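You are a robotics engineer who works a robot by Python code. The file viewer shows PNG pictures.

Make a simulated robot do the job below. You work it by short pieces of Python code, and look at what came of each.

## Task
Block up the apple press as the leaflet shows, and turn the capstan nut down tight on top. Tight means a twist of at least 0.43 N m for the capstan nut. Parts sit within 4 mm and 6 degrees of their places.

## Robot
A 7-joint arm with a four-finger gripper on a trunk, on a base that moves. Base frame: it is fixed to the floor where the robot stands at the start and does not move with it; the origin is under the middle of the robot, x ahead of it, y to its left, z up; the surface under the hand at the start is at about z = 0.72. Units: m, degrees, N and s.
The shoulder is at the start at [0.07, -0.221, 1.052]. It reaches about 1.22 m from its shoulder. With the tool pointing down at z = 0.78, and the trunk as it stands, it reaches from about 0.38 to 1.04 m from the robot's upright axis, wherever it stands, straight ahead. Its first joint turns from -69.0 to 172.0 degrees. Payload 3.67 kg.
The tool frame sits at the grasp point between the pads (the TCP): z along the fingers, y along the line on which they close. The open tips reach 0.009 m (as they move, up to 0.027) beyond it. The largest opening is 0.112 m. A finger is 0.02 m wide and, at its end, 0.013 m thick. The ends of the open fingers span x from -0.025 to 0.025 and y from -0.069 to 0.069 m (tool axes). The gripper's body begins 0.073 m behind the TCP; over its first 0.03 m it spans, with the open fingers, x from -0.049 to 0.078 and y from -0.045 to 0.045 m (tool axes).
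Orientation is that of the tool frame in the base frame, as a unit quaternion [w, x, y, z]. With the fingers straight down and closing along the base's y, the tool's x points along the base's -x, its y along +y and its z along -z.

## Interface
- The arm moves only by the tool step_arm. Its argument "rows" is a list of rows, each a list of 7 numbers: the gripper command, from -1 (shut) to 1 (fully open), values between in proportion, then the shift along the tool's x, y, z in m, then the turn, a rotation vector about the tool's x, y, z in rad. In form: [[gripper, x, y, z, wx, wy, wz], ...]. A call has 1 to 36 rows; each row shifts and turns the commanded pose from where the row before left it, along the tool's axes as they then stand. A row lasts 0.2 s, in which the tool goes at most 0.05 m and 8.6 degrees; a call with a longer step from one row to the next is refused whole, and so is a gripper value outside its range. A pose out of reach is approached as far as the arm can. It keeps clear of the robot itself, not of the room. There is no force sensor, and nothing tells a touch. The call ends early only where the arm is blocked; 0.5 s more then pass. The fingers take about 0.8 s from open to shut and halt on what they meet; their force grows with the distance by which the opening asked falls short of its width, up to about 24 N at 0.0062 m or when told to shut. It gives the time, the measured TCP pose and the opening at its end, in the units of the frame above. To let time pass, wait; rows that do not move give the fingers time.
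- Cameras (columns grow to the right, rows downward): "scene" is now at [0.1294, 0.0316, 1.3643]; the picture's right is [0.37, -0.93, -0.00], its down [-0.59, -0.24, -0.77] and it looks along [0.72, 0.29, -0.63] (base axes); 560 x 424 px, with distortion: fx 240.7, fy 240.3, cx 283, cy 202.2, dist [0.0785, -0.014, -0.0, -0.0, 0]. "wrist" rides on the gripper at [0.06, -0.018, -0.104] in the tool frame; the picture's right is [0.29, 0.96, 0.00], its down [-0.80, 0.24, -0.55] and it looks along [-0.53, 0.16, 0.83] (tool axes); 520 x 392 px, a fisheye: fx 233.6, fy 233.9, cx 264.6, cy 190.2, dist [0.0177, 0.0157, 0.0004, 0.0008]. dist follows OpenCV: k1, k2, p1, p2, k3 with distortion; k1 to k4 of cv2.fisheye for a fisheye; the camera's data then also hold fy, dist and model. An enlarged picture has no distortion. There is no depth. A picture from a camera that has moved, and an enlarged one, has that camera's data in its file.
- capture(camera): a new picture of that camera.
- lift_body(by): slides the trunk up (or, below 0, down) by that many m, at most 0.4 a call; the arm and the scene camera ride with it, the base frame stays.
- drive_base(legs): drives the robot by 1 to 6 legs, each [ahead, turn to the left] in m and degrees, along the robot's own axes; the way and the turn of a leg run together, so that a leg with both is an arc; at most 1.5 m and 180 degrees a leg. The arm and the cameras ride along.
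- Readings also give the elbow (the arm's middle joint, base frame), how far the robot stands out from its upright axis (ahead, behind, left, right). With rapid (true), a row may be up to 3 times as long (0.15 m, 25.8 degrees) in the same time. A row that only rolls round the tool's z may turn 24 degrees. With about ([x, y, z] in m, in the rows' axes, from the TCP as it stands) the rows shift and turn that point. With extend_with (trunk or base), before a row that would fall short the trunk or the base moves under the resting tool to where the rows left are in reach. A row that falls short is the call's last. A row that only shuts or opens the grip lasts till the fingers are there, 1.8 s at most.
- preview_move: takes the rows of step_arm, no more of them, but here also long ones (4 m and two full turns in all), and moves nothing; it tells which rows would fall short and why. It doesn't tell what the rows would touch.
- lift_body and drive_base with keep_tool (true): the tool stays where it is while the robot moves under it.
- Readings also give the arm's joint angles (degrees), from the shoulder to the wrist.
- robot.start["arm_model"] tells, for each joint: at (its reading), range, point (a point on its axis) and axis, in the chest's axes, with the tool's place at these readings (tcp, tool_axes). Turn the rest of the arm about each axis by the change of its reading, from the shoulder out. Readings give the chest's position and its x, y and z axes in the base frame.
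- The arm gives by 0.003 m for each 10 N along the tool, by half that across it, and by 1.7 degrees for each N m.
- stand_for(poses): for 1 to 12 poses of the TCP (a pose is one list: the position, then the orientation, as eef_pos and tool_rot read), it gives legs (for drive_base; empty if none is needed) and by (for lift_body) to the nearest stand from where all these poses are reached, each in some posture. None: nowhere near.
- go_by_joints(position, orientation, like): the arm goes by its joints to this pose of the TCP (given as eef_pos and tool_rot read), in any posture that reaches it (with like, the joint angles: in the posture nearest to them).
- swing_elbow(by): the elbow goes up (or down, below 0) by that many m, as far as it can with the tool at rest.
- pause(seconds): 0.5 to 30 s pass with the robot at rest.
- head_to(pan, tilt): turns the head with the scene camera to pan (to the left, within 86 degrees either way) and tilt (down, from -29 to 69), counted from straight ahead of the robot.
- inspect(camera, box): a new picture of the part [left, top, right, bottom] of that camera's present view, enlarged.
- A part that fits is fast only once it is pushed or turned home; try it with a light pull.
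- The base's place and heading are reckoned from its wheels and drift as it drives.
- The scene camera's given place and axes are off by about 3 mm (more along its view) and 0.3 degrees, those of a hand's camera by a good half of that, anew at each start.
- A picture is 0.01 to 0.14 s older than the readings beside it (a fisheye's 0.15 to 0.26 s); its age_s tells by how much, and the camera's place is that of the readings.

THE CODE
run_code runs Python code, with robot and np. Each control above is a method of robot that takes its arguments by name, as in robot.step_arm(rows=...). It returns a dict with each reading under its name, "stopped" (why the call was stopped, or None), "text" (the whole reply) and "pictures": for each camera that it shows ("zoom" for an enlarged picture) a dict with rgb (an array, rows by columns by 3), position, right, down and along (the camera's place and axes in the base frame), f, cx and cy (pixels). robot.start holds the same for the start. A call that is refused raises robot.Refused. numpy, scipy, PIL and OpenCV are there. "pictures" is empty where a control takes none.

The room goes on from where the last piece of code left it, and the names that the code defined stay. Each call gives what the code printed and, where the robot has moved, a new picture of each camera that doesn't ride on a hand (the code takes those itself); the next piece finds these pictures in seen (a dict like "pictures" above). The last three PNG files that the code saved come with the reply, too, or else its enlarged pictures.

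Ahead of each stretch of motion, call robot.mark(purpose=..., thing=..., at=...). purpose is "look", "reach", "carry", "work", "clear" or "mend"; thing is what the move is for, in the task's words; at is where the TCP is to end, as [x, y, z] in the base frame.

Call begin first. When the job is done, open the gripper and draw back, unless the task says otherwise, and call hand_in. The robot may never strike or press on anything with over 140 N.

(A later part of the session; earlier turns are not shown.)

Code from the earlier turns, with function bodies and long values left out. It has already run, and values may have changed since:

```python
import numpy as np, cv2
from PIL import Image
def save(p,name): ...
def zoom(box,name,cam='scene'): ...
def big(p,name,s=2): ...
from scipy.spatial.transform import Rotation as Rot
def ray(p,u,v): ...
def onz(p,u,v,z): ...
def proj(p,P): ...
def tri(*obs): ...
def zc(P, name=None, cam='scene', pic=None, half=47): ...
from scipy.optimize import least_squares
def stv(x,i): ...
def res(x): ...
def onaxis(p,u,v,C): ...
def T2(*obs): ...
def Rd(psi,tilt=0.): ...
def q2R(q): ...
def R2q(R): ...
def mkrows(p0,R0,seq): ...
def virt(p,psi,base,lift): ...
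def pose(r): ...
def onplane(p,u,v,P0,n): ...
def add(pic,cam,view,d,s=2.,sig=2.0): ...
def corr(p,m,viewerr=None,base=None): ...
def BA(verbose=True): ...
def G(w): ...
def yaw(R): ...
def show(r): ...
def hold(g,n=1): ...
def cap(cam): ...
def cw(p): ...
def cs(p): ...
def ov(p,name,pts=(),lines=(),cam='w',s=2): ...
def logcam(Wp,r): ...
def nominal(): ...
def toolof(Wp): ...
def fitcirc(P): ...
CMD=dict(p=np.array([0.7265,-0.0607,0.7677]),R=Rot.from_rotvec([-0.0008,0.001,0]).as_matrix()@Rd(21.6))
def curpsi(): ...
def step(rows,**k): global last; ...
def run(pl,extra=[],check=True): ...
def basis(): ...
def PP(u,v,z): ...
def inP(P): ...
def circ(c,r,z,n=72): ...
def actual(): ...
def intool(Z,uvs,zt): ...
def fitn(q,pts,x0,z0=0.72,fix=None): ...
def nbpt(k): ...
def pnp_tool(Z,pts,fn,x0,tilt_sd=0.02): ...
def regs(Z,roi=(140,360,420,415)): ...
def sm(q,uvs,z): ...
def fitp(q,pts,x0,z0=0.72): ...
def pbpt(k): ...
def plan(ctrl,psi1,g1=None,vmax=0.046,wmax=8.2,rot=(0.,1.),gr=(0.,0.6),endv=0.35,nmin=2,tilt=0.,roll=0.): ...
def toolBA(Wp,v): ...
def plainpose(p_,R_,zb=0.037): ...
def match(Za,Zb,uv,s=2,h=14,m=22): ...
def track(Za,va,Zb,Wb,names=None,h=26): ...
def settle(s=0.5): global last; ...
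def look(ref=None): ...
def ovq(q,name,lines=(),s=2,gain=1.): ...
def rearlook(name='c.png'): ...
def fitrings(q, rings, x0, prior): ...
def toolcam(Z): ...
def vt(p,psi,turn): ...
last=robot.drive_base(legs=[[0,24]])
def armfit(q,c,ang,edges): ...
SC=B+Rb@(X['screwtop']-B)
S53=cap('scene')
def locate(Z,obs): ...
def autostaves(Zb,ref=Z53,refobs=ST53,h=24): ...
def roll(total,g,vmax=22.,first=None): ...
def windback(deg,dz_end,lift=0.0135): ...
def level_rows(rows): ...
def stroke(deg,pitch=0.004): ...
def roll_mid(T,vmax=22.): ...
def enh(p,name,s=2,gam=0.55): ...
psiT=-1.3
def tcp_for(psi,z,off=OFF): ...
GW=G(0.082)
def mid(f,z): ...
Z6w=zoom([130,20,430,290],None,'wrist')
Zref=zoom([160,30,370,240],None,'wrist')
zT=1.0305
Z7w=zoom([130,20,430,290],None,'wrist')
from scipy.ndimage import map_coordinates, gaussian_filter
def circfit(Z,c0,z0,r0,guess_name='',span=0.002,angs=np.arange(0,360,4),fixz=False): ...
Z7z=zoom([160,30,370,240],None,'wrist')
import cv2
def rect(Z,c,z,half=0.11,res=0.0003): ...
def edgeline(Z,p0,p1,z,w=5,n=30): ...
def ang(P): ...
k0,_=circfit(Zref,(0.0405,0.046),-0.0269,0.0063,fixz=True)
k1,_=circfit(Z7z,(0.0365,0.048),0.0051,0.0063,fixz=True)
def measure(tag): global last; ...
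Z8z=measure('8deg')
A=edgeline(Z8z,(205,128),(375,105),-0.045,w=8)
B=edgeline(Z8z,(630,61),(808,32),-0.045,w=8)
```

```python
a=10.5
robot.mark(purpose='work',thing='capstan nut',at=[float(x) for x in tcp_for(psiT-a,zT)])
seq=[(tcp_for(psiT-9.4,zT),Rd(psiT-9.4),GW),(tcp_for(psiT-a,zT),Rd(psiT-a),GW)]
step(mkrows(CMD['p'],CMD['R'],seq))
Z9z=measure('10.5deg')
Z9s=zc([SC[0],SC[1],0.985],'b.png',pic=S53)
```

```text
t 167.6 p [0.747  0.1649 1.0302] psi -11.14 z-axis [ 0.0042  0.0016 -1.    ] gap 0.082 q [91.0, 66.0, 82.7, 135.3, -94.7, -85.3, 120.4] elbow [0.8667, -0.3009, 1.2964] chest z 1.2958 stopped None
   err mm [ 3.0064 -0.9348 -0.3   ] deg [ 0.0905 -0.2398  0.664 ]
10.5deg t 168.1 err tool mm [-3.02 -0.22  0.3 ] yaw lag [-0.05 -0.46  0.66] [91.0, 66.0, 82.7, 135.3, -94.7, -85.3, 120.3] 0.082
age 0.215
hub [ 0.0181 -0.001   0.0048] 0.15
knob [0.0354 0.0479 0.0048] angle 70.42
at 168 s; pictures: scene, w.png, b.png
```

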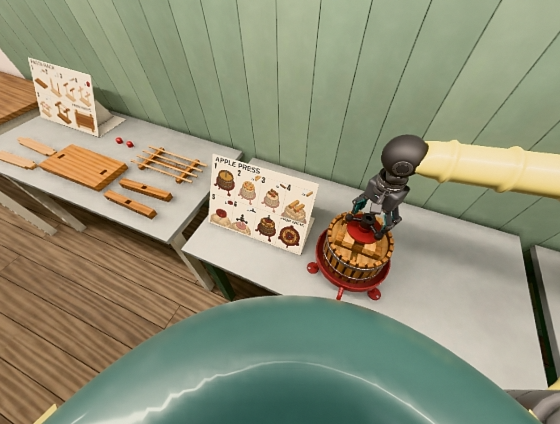

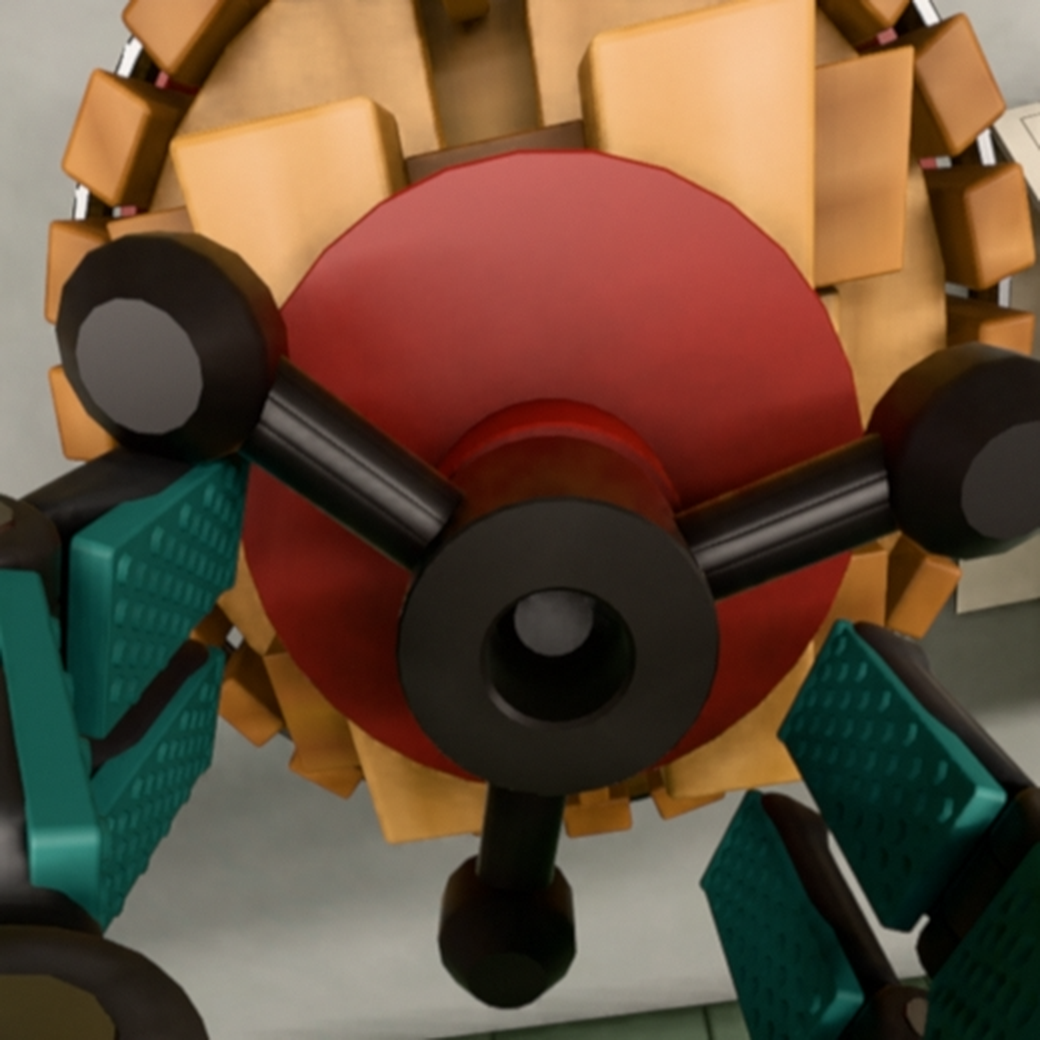

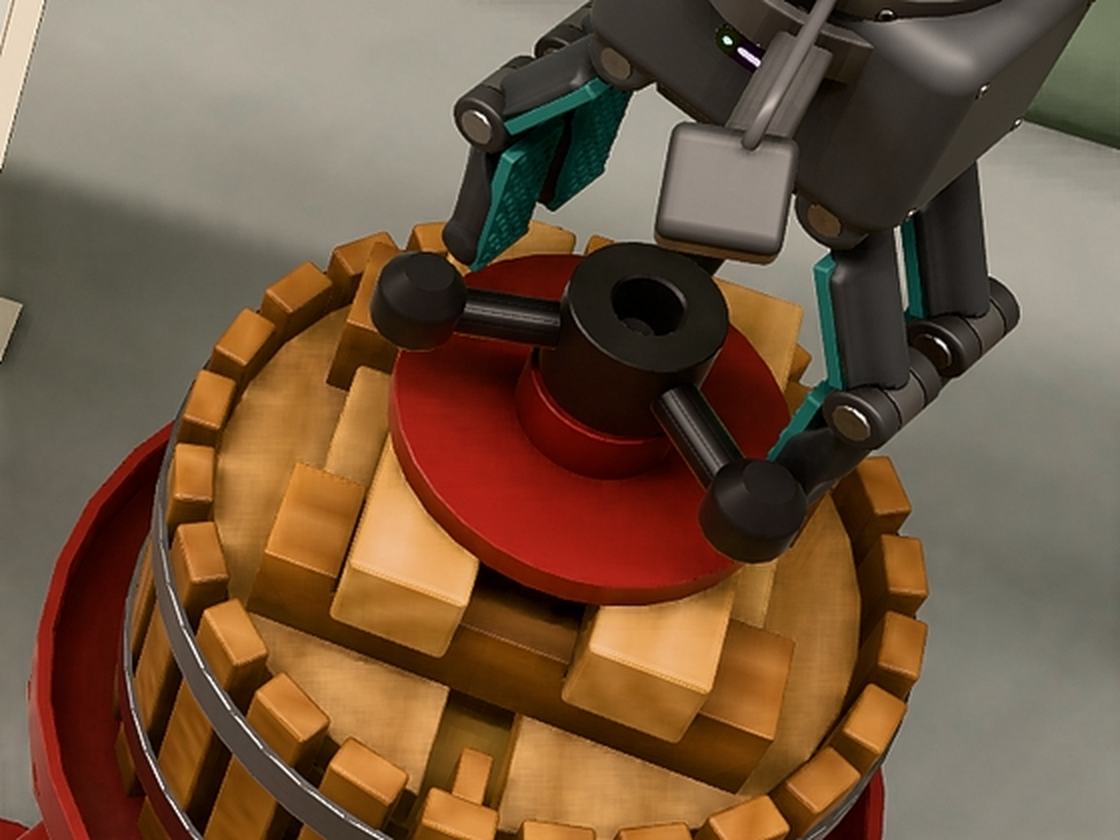

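```python
A=edgeline(Z9z,(190,136),(360,99),-0.045,w=3); B=edgeline(Z9z,(615,30),(740,6),-0.045,w=2); print('blocks at 10.5',ang(np.vstack([A,B])))
a=12.5
robot.mark(purpose='work',thing='capstan nut',at=[float(x) for x in tcp_for(psiT-a,zT)])
seq=[(tcp_for(psiT-11.6,zT),Rd(psiT-11.6),GW),(tcp_for(psiT-a,zT),Rd(psiT-a),GW)]
step(mkrows(CMD['p'],CMD['R'],seq))
Z10z=measure('12.5deg')
Z10b=zoom([130,20,430,290],None,'wrist'); big(Z10b,'w2.png')
Z10s=zc([SC[0],SC[1],0.985],'b.png',pic=S53)
```

```text
blocks at 10.5 (np.float64(117.63886499470415), np.float64(0.07974590595391579))
t 169.0 p [0.7481 0.1638 1.0302] psi -12.74 z-axis [ 0.0042  0.0015 -1.    ] gap 0.0824 q [91.1, 66.1, 82.5, 135.2, -94.6, -85.3, 121.7] elbow [0.8667, -0.3009, 1.2964] chest z 1.2958 stopped None
   err mm [ 4.2186 -1.5413 -0.3   ] deg [ 0.0862 -0.2412  1.0564]
12.5deg t 169.5 err tool mm [-4.42 -0.3   0.5 ] yaw lag [-0.03 -0.23  1.06] [91.1, 66.0, 82.5, 135.1, -94.5, -85.3, 121.6] 0.0827
age 0.228
hub [ 0.0199 -0.0006  0.0094] 0.4
knob [0.0363 0.0475 0.0094] angle 71.16
at 169 s; pictures: scene, w.png, w2.png, b.png
```

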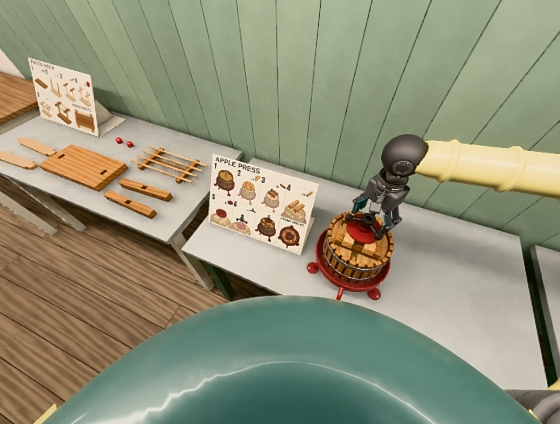

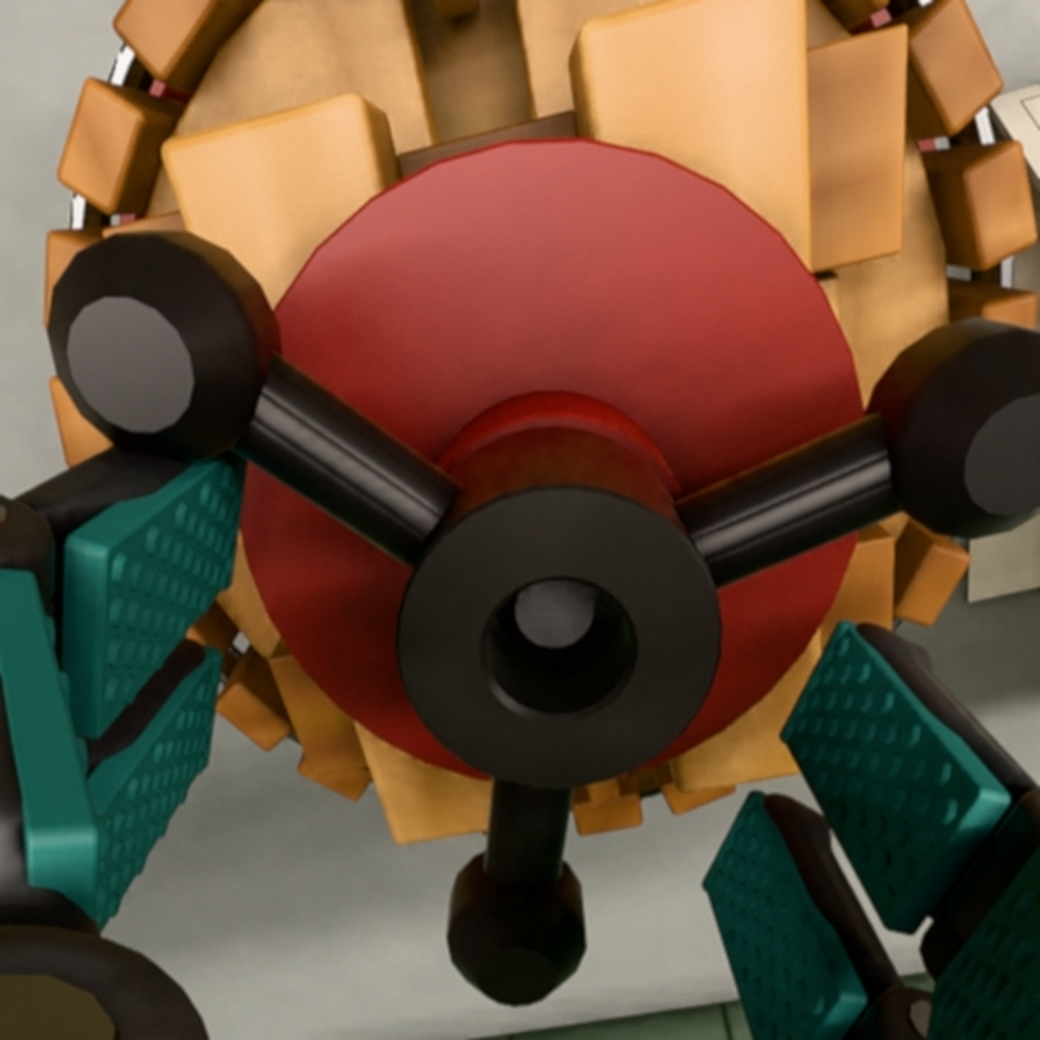

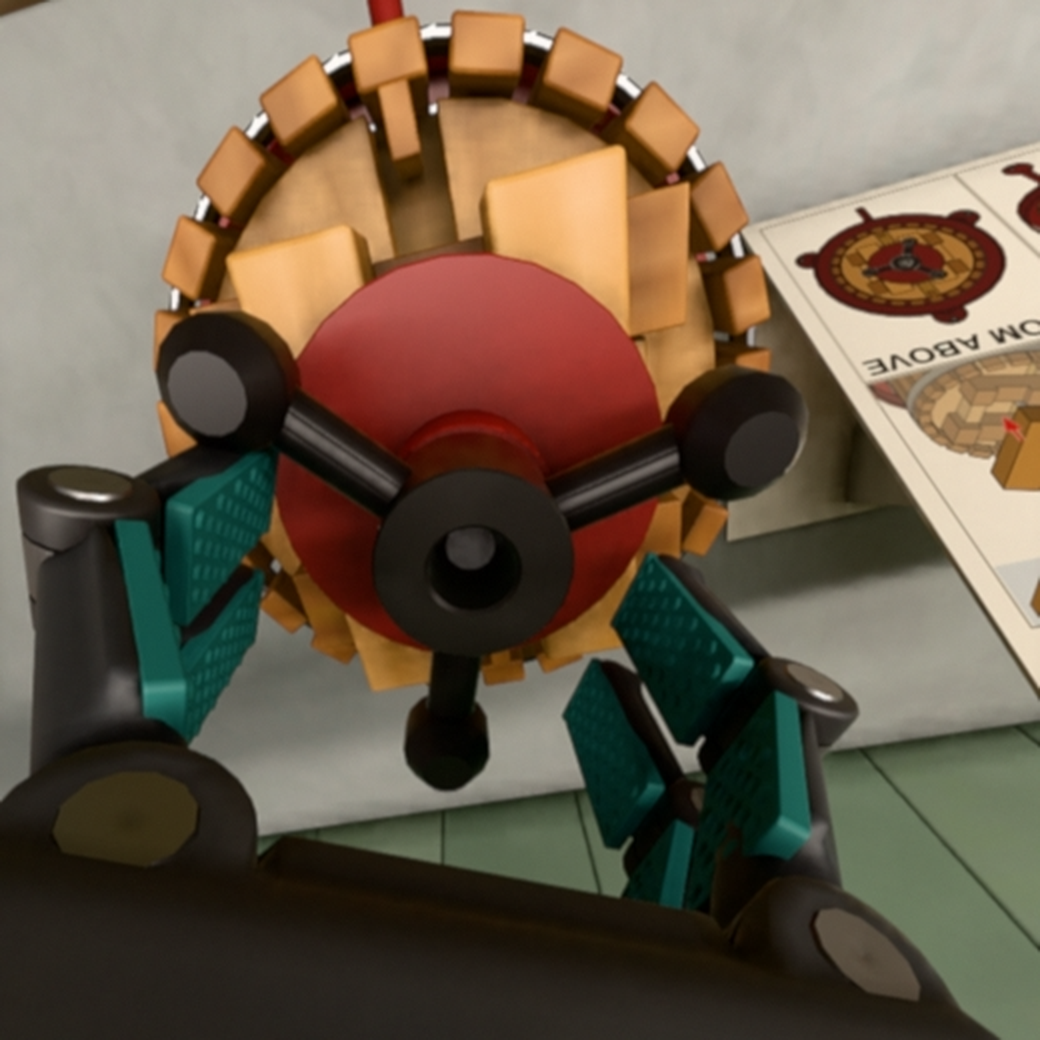

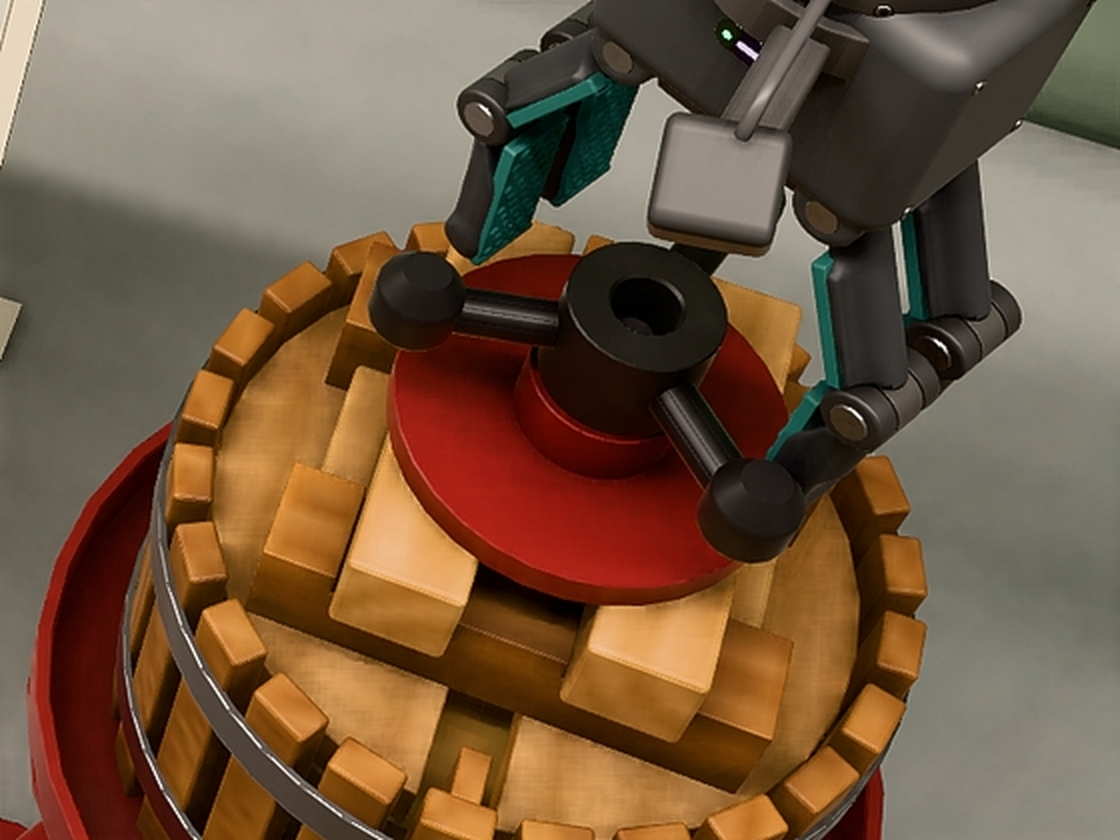

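```python
PE=tcp_for(psiT-2,1.18)
seq=[(tcp_for(psiT-7,zT),Rd(psiT-7),GW),(tcp_for(psiT-2.5,zT+0.004),Rd(psiT-2.5),GW),(tcp_for(psiT-2,1.058),Rd(psiT-2),GW),(tcp_for(psiT-2,1.098),Rd(psiT-2),1.0),
     (tcp_for(psiT-2,1.14),Rd(psiT-2),1.0),(tcp_for(psiT-2,1.168),Rd(psiT-2),1.0),(PE,Rd(psiT-2),1.0)]
rows=mkrows(CMD['p'],CMD['R'],seq)
pv=robot.preview_move(rows=rows)['text']; print(pv[:200])
assert 'every row is in reach' in pv
robot.mark(purpose='clear',thing='capstan nut',at=[float(x) for x in PE])
step(rows)
last=robot.pause(seconds=0.5)
ZE=zoom([205,60,345,200],None,'wrist'); big(ZE,'w.png')
SE=robot.capture(camera='scene')['pictures']['scene']
ZEs=zc([0.73,0.169,0.95],'b.png',pic=SE,half=55)
ZEl=zoom([200,150,330,270],None,'scene'); big(ZEl,'l.png')
```

```text
every row is in reach
t 171.4 p [0.7419 0.1702 1.1818] psi -3.55 z-axis [ 0.0041  0.0019 -1.    ] gap 0.1118 q [102.8, 65.0, 90.7, 134.1, -77.7, -95.0, 112.9] elbow [0.8656, -0.2962, 1.3566] chest z 1.2975 stopped None
   err mm [-2.376   2.2347  1.8   ] deg [ 0.1079 -0.2323 -0.2512]
at 172 s; pictures: scene, w.png, b.png, l.png
```

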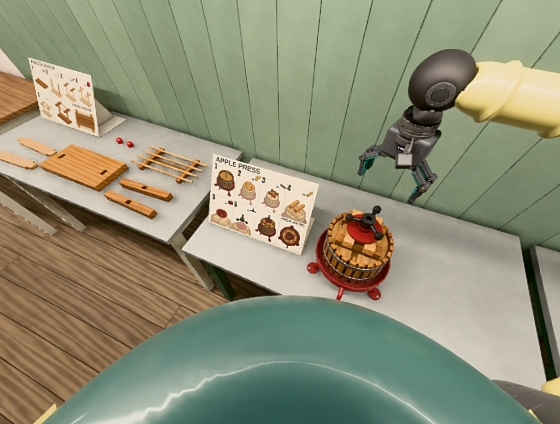

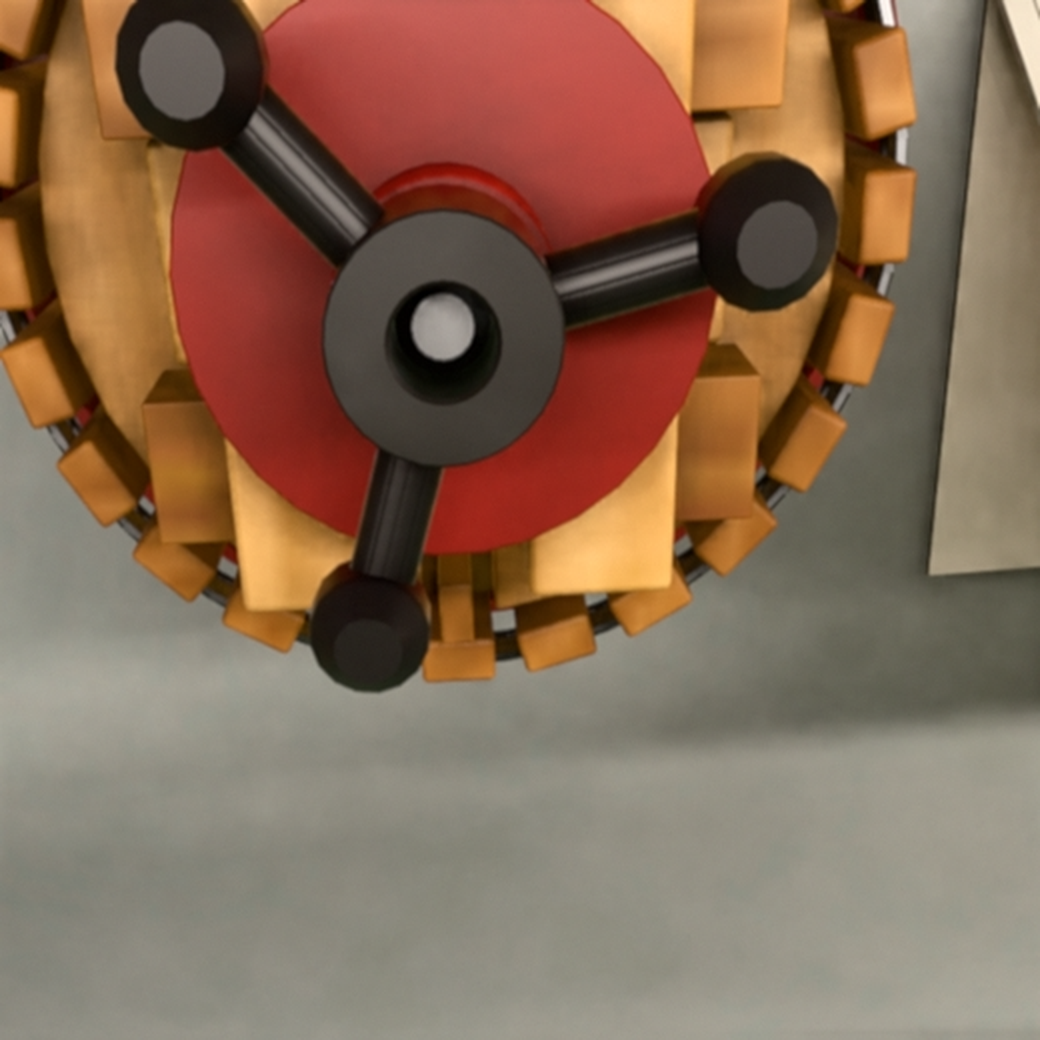

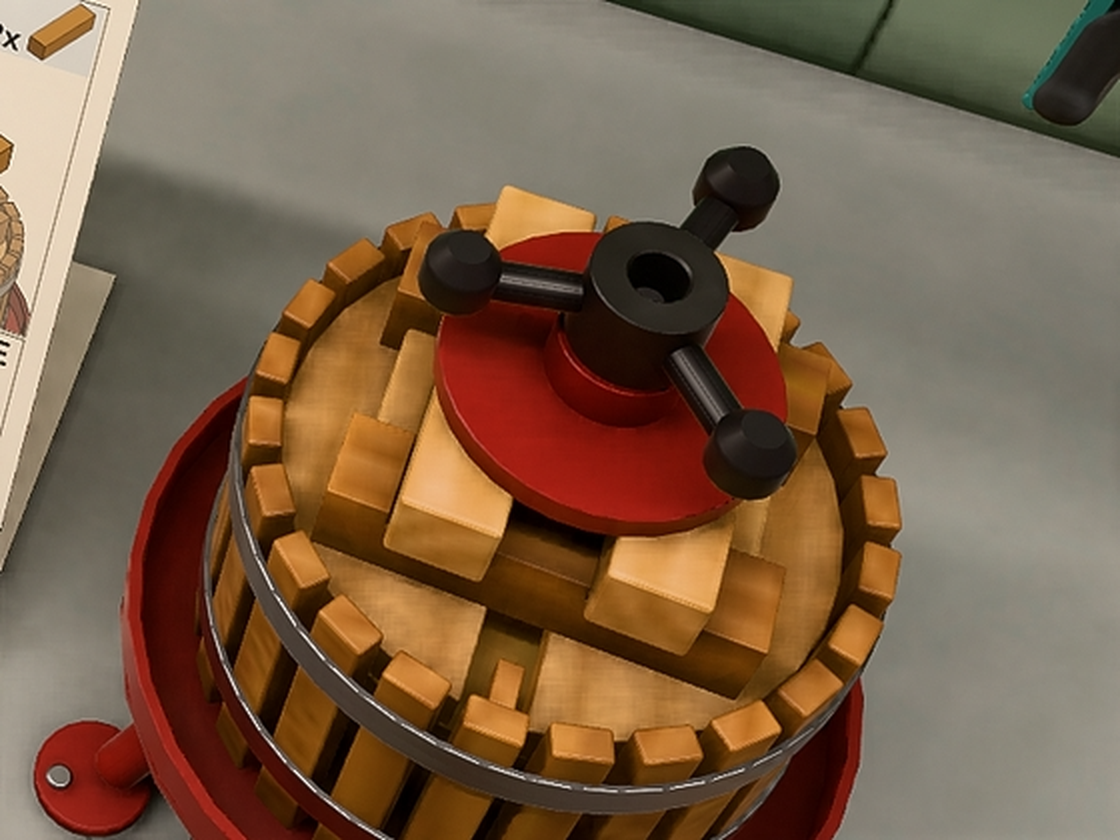

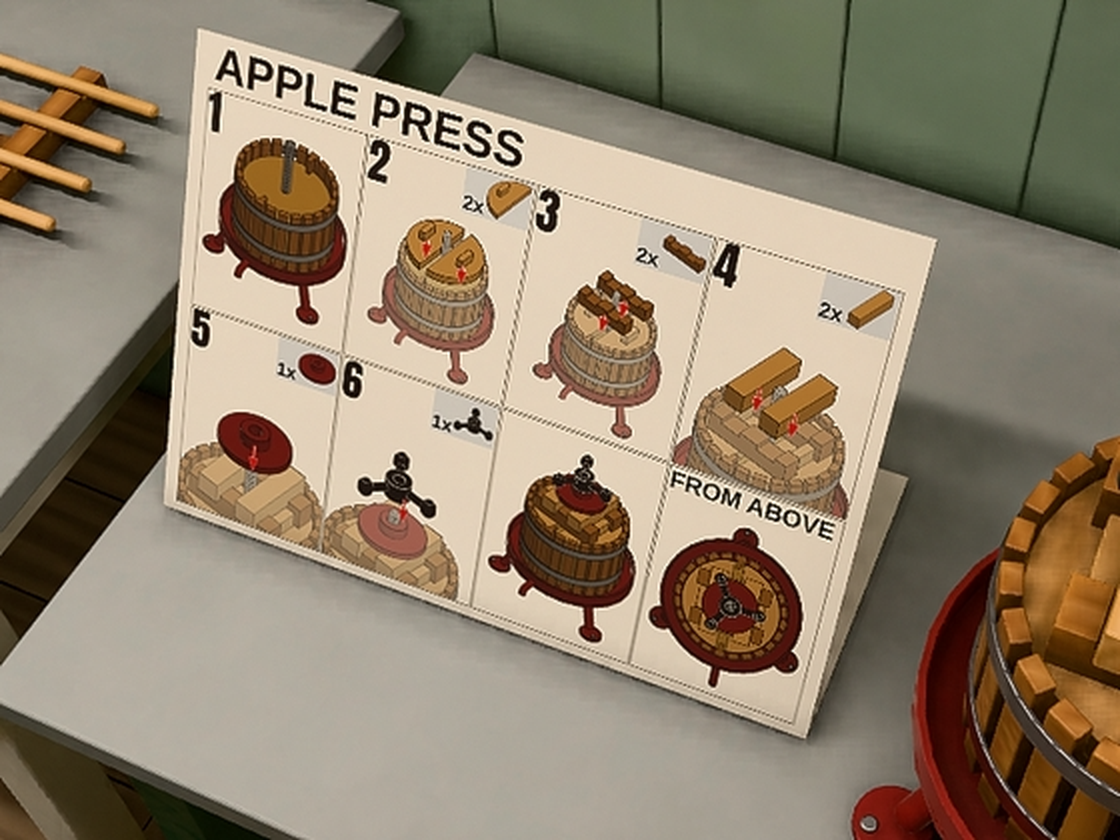

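```python
ZF=zoom([185,10,355,180],None,'wrist'); big(ZF,'w.png')
h,e=circfit(ZE,(0.014,0.0),-0.146,0.0184,span=0.003); print('hub',h,e)
K=intool(ZE,[(181,70),(778,244)],-h[2]); p_,R_=toolof(ZE); d=R_@(K[1]-K[0]); print('knob line, world',np.degrees(np.arctan2(d[1],d[0])),np.linalg.norm(d))
K0=intool(Z6w,[(277,348),(678,480)],0.0269); p0_,R0_=toolof(Z6w); d=R0_@(K0[1]-K0[0]); print('before',np.degrees(np.arctan2(d[1],d[0])))
pl,e=circfit(ZF,(h[0],h[1]),h[2]-0.042,0.049,span=0.005,fixz=True); print('plate',pl,e)
ims=[]
for dz in (0.050,0.062):
    im=rect(ZF,h[:2],h[2]-dz,half=0.11,res=0.0004); n=im.shape[0]
    M=cv2.getRotationMatrix2D((n/2,n/2),0,1); im=im.copy(); cv2.line(im,(n//2,0),(n//2,n),(0,255,0),1); cv2.line(im,(0,n//2),(n,n//2),(0,255,0),1); ims.append(im)
Image.fromarray(np.hstack(ims)).save('r.png')
print(last['text'])
```

```text
hub [ 0.0128  0.0012 -0.1456] 0.1007789839690982
knob line, world 88.78581065476953 0.08968315016748452
before 88.64482760768041
plate [ 0.0152  0.0011 -0.1876] 0.8599600542278374
time_s: 171.9
eef_pos: [0.7419, 0.1703, 1.1816]
tool_rot: [0.002, 0.031, 1.0, 0.001]
finger_gap: 0.1118
joint angles: [102.8, 65.0, 90.7, 134.1, -77.7, -95.0, 112.9]
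elbow: [0.8649, -0.2943, 1.3535]
trunk travel left (down, up): [-0.744, 0.096]
robot x, y, heading: [0.1876, 0.0262, 39.7]
stands out: [0.586, 0.28, 0.3, 0.754]
chest position: [0.1899, 0.0248, 1.2975]
chest axes: [[0.7701, 0.6379, -0.0001], [-0.6379, 0.7701, 0.0006], [0.0005, -0.0004, 1.0]]
head pan, tilt: [0.0, 52.0]
at 172 s; pictures: w.png, r.png
```

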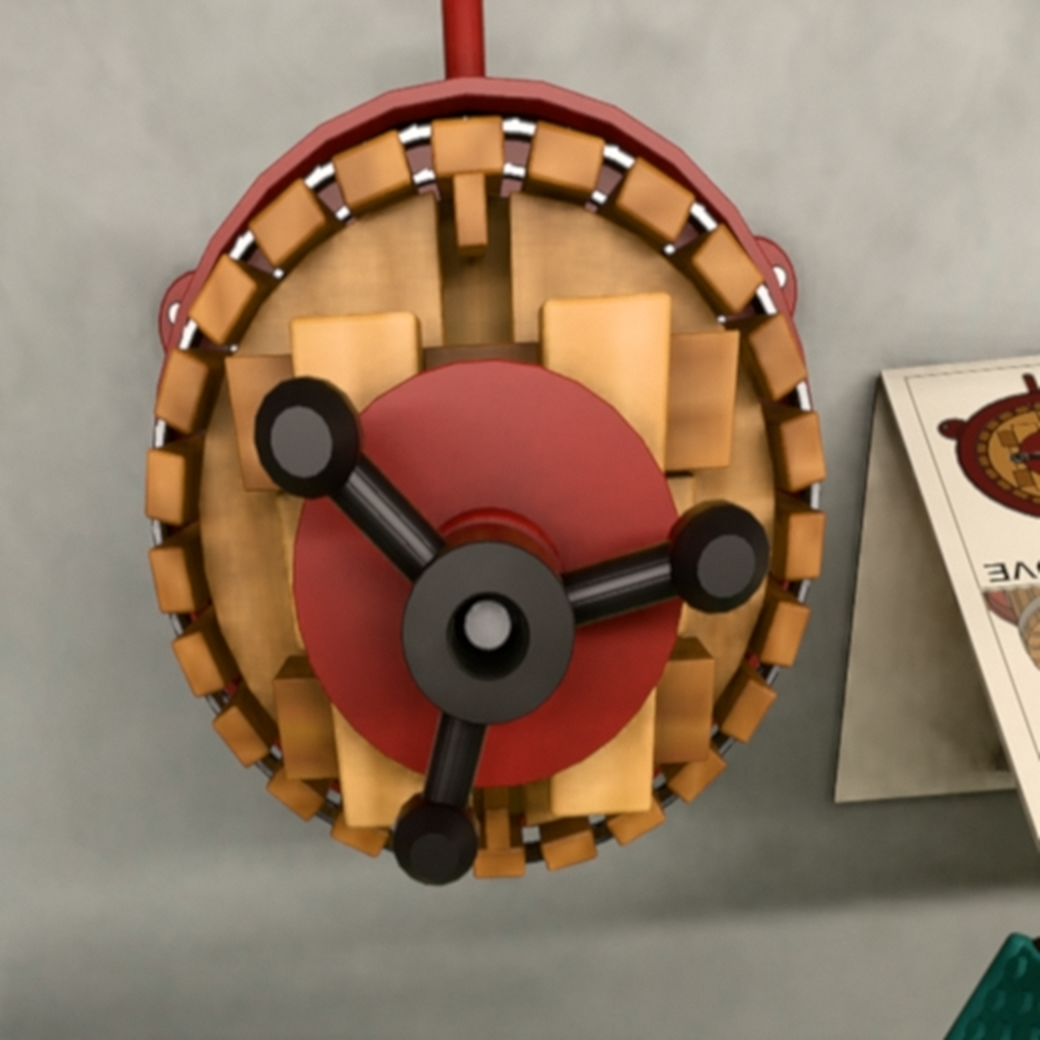

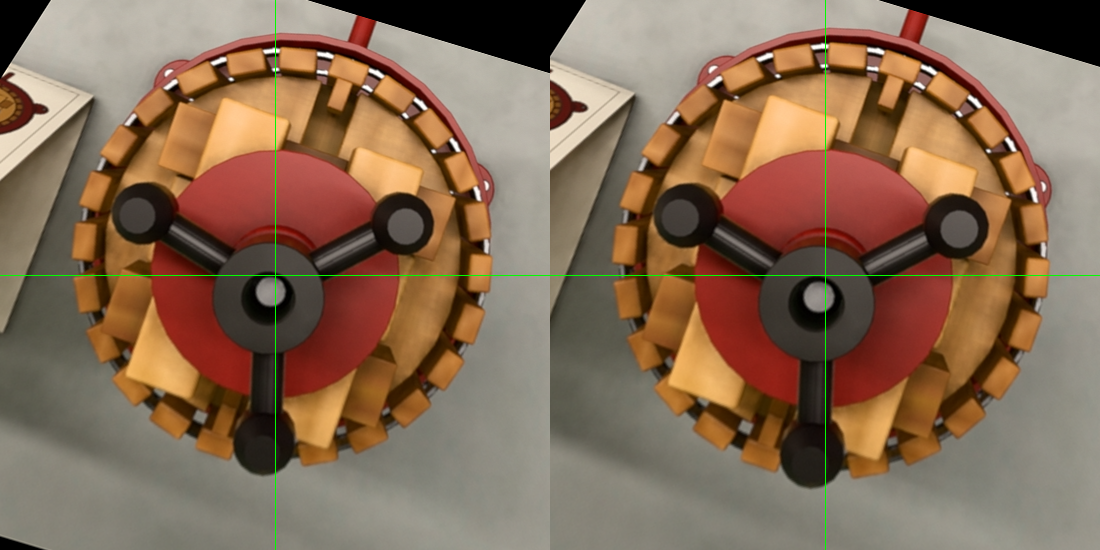

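Request:
hand_in()

```text
Handed in.
```

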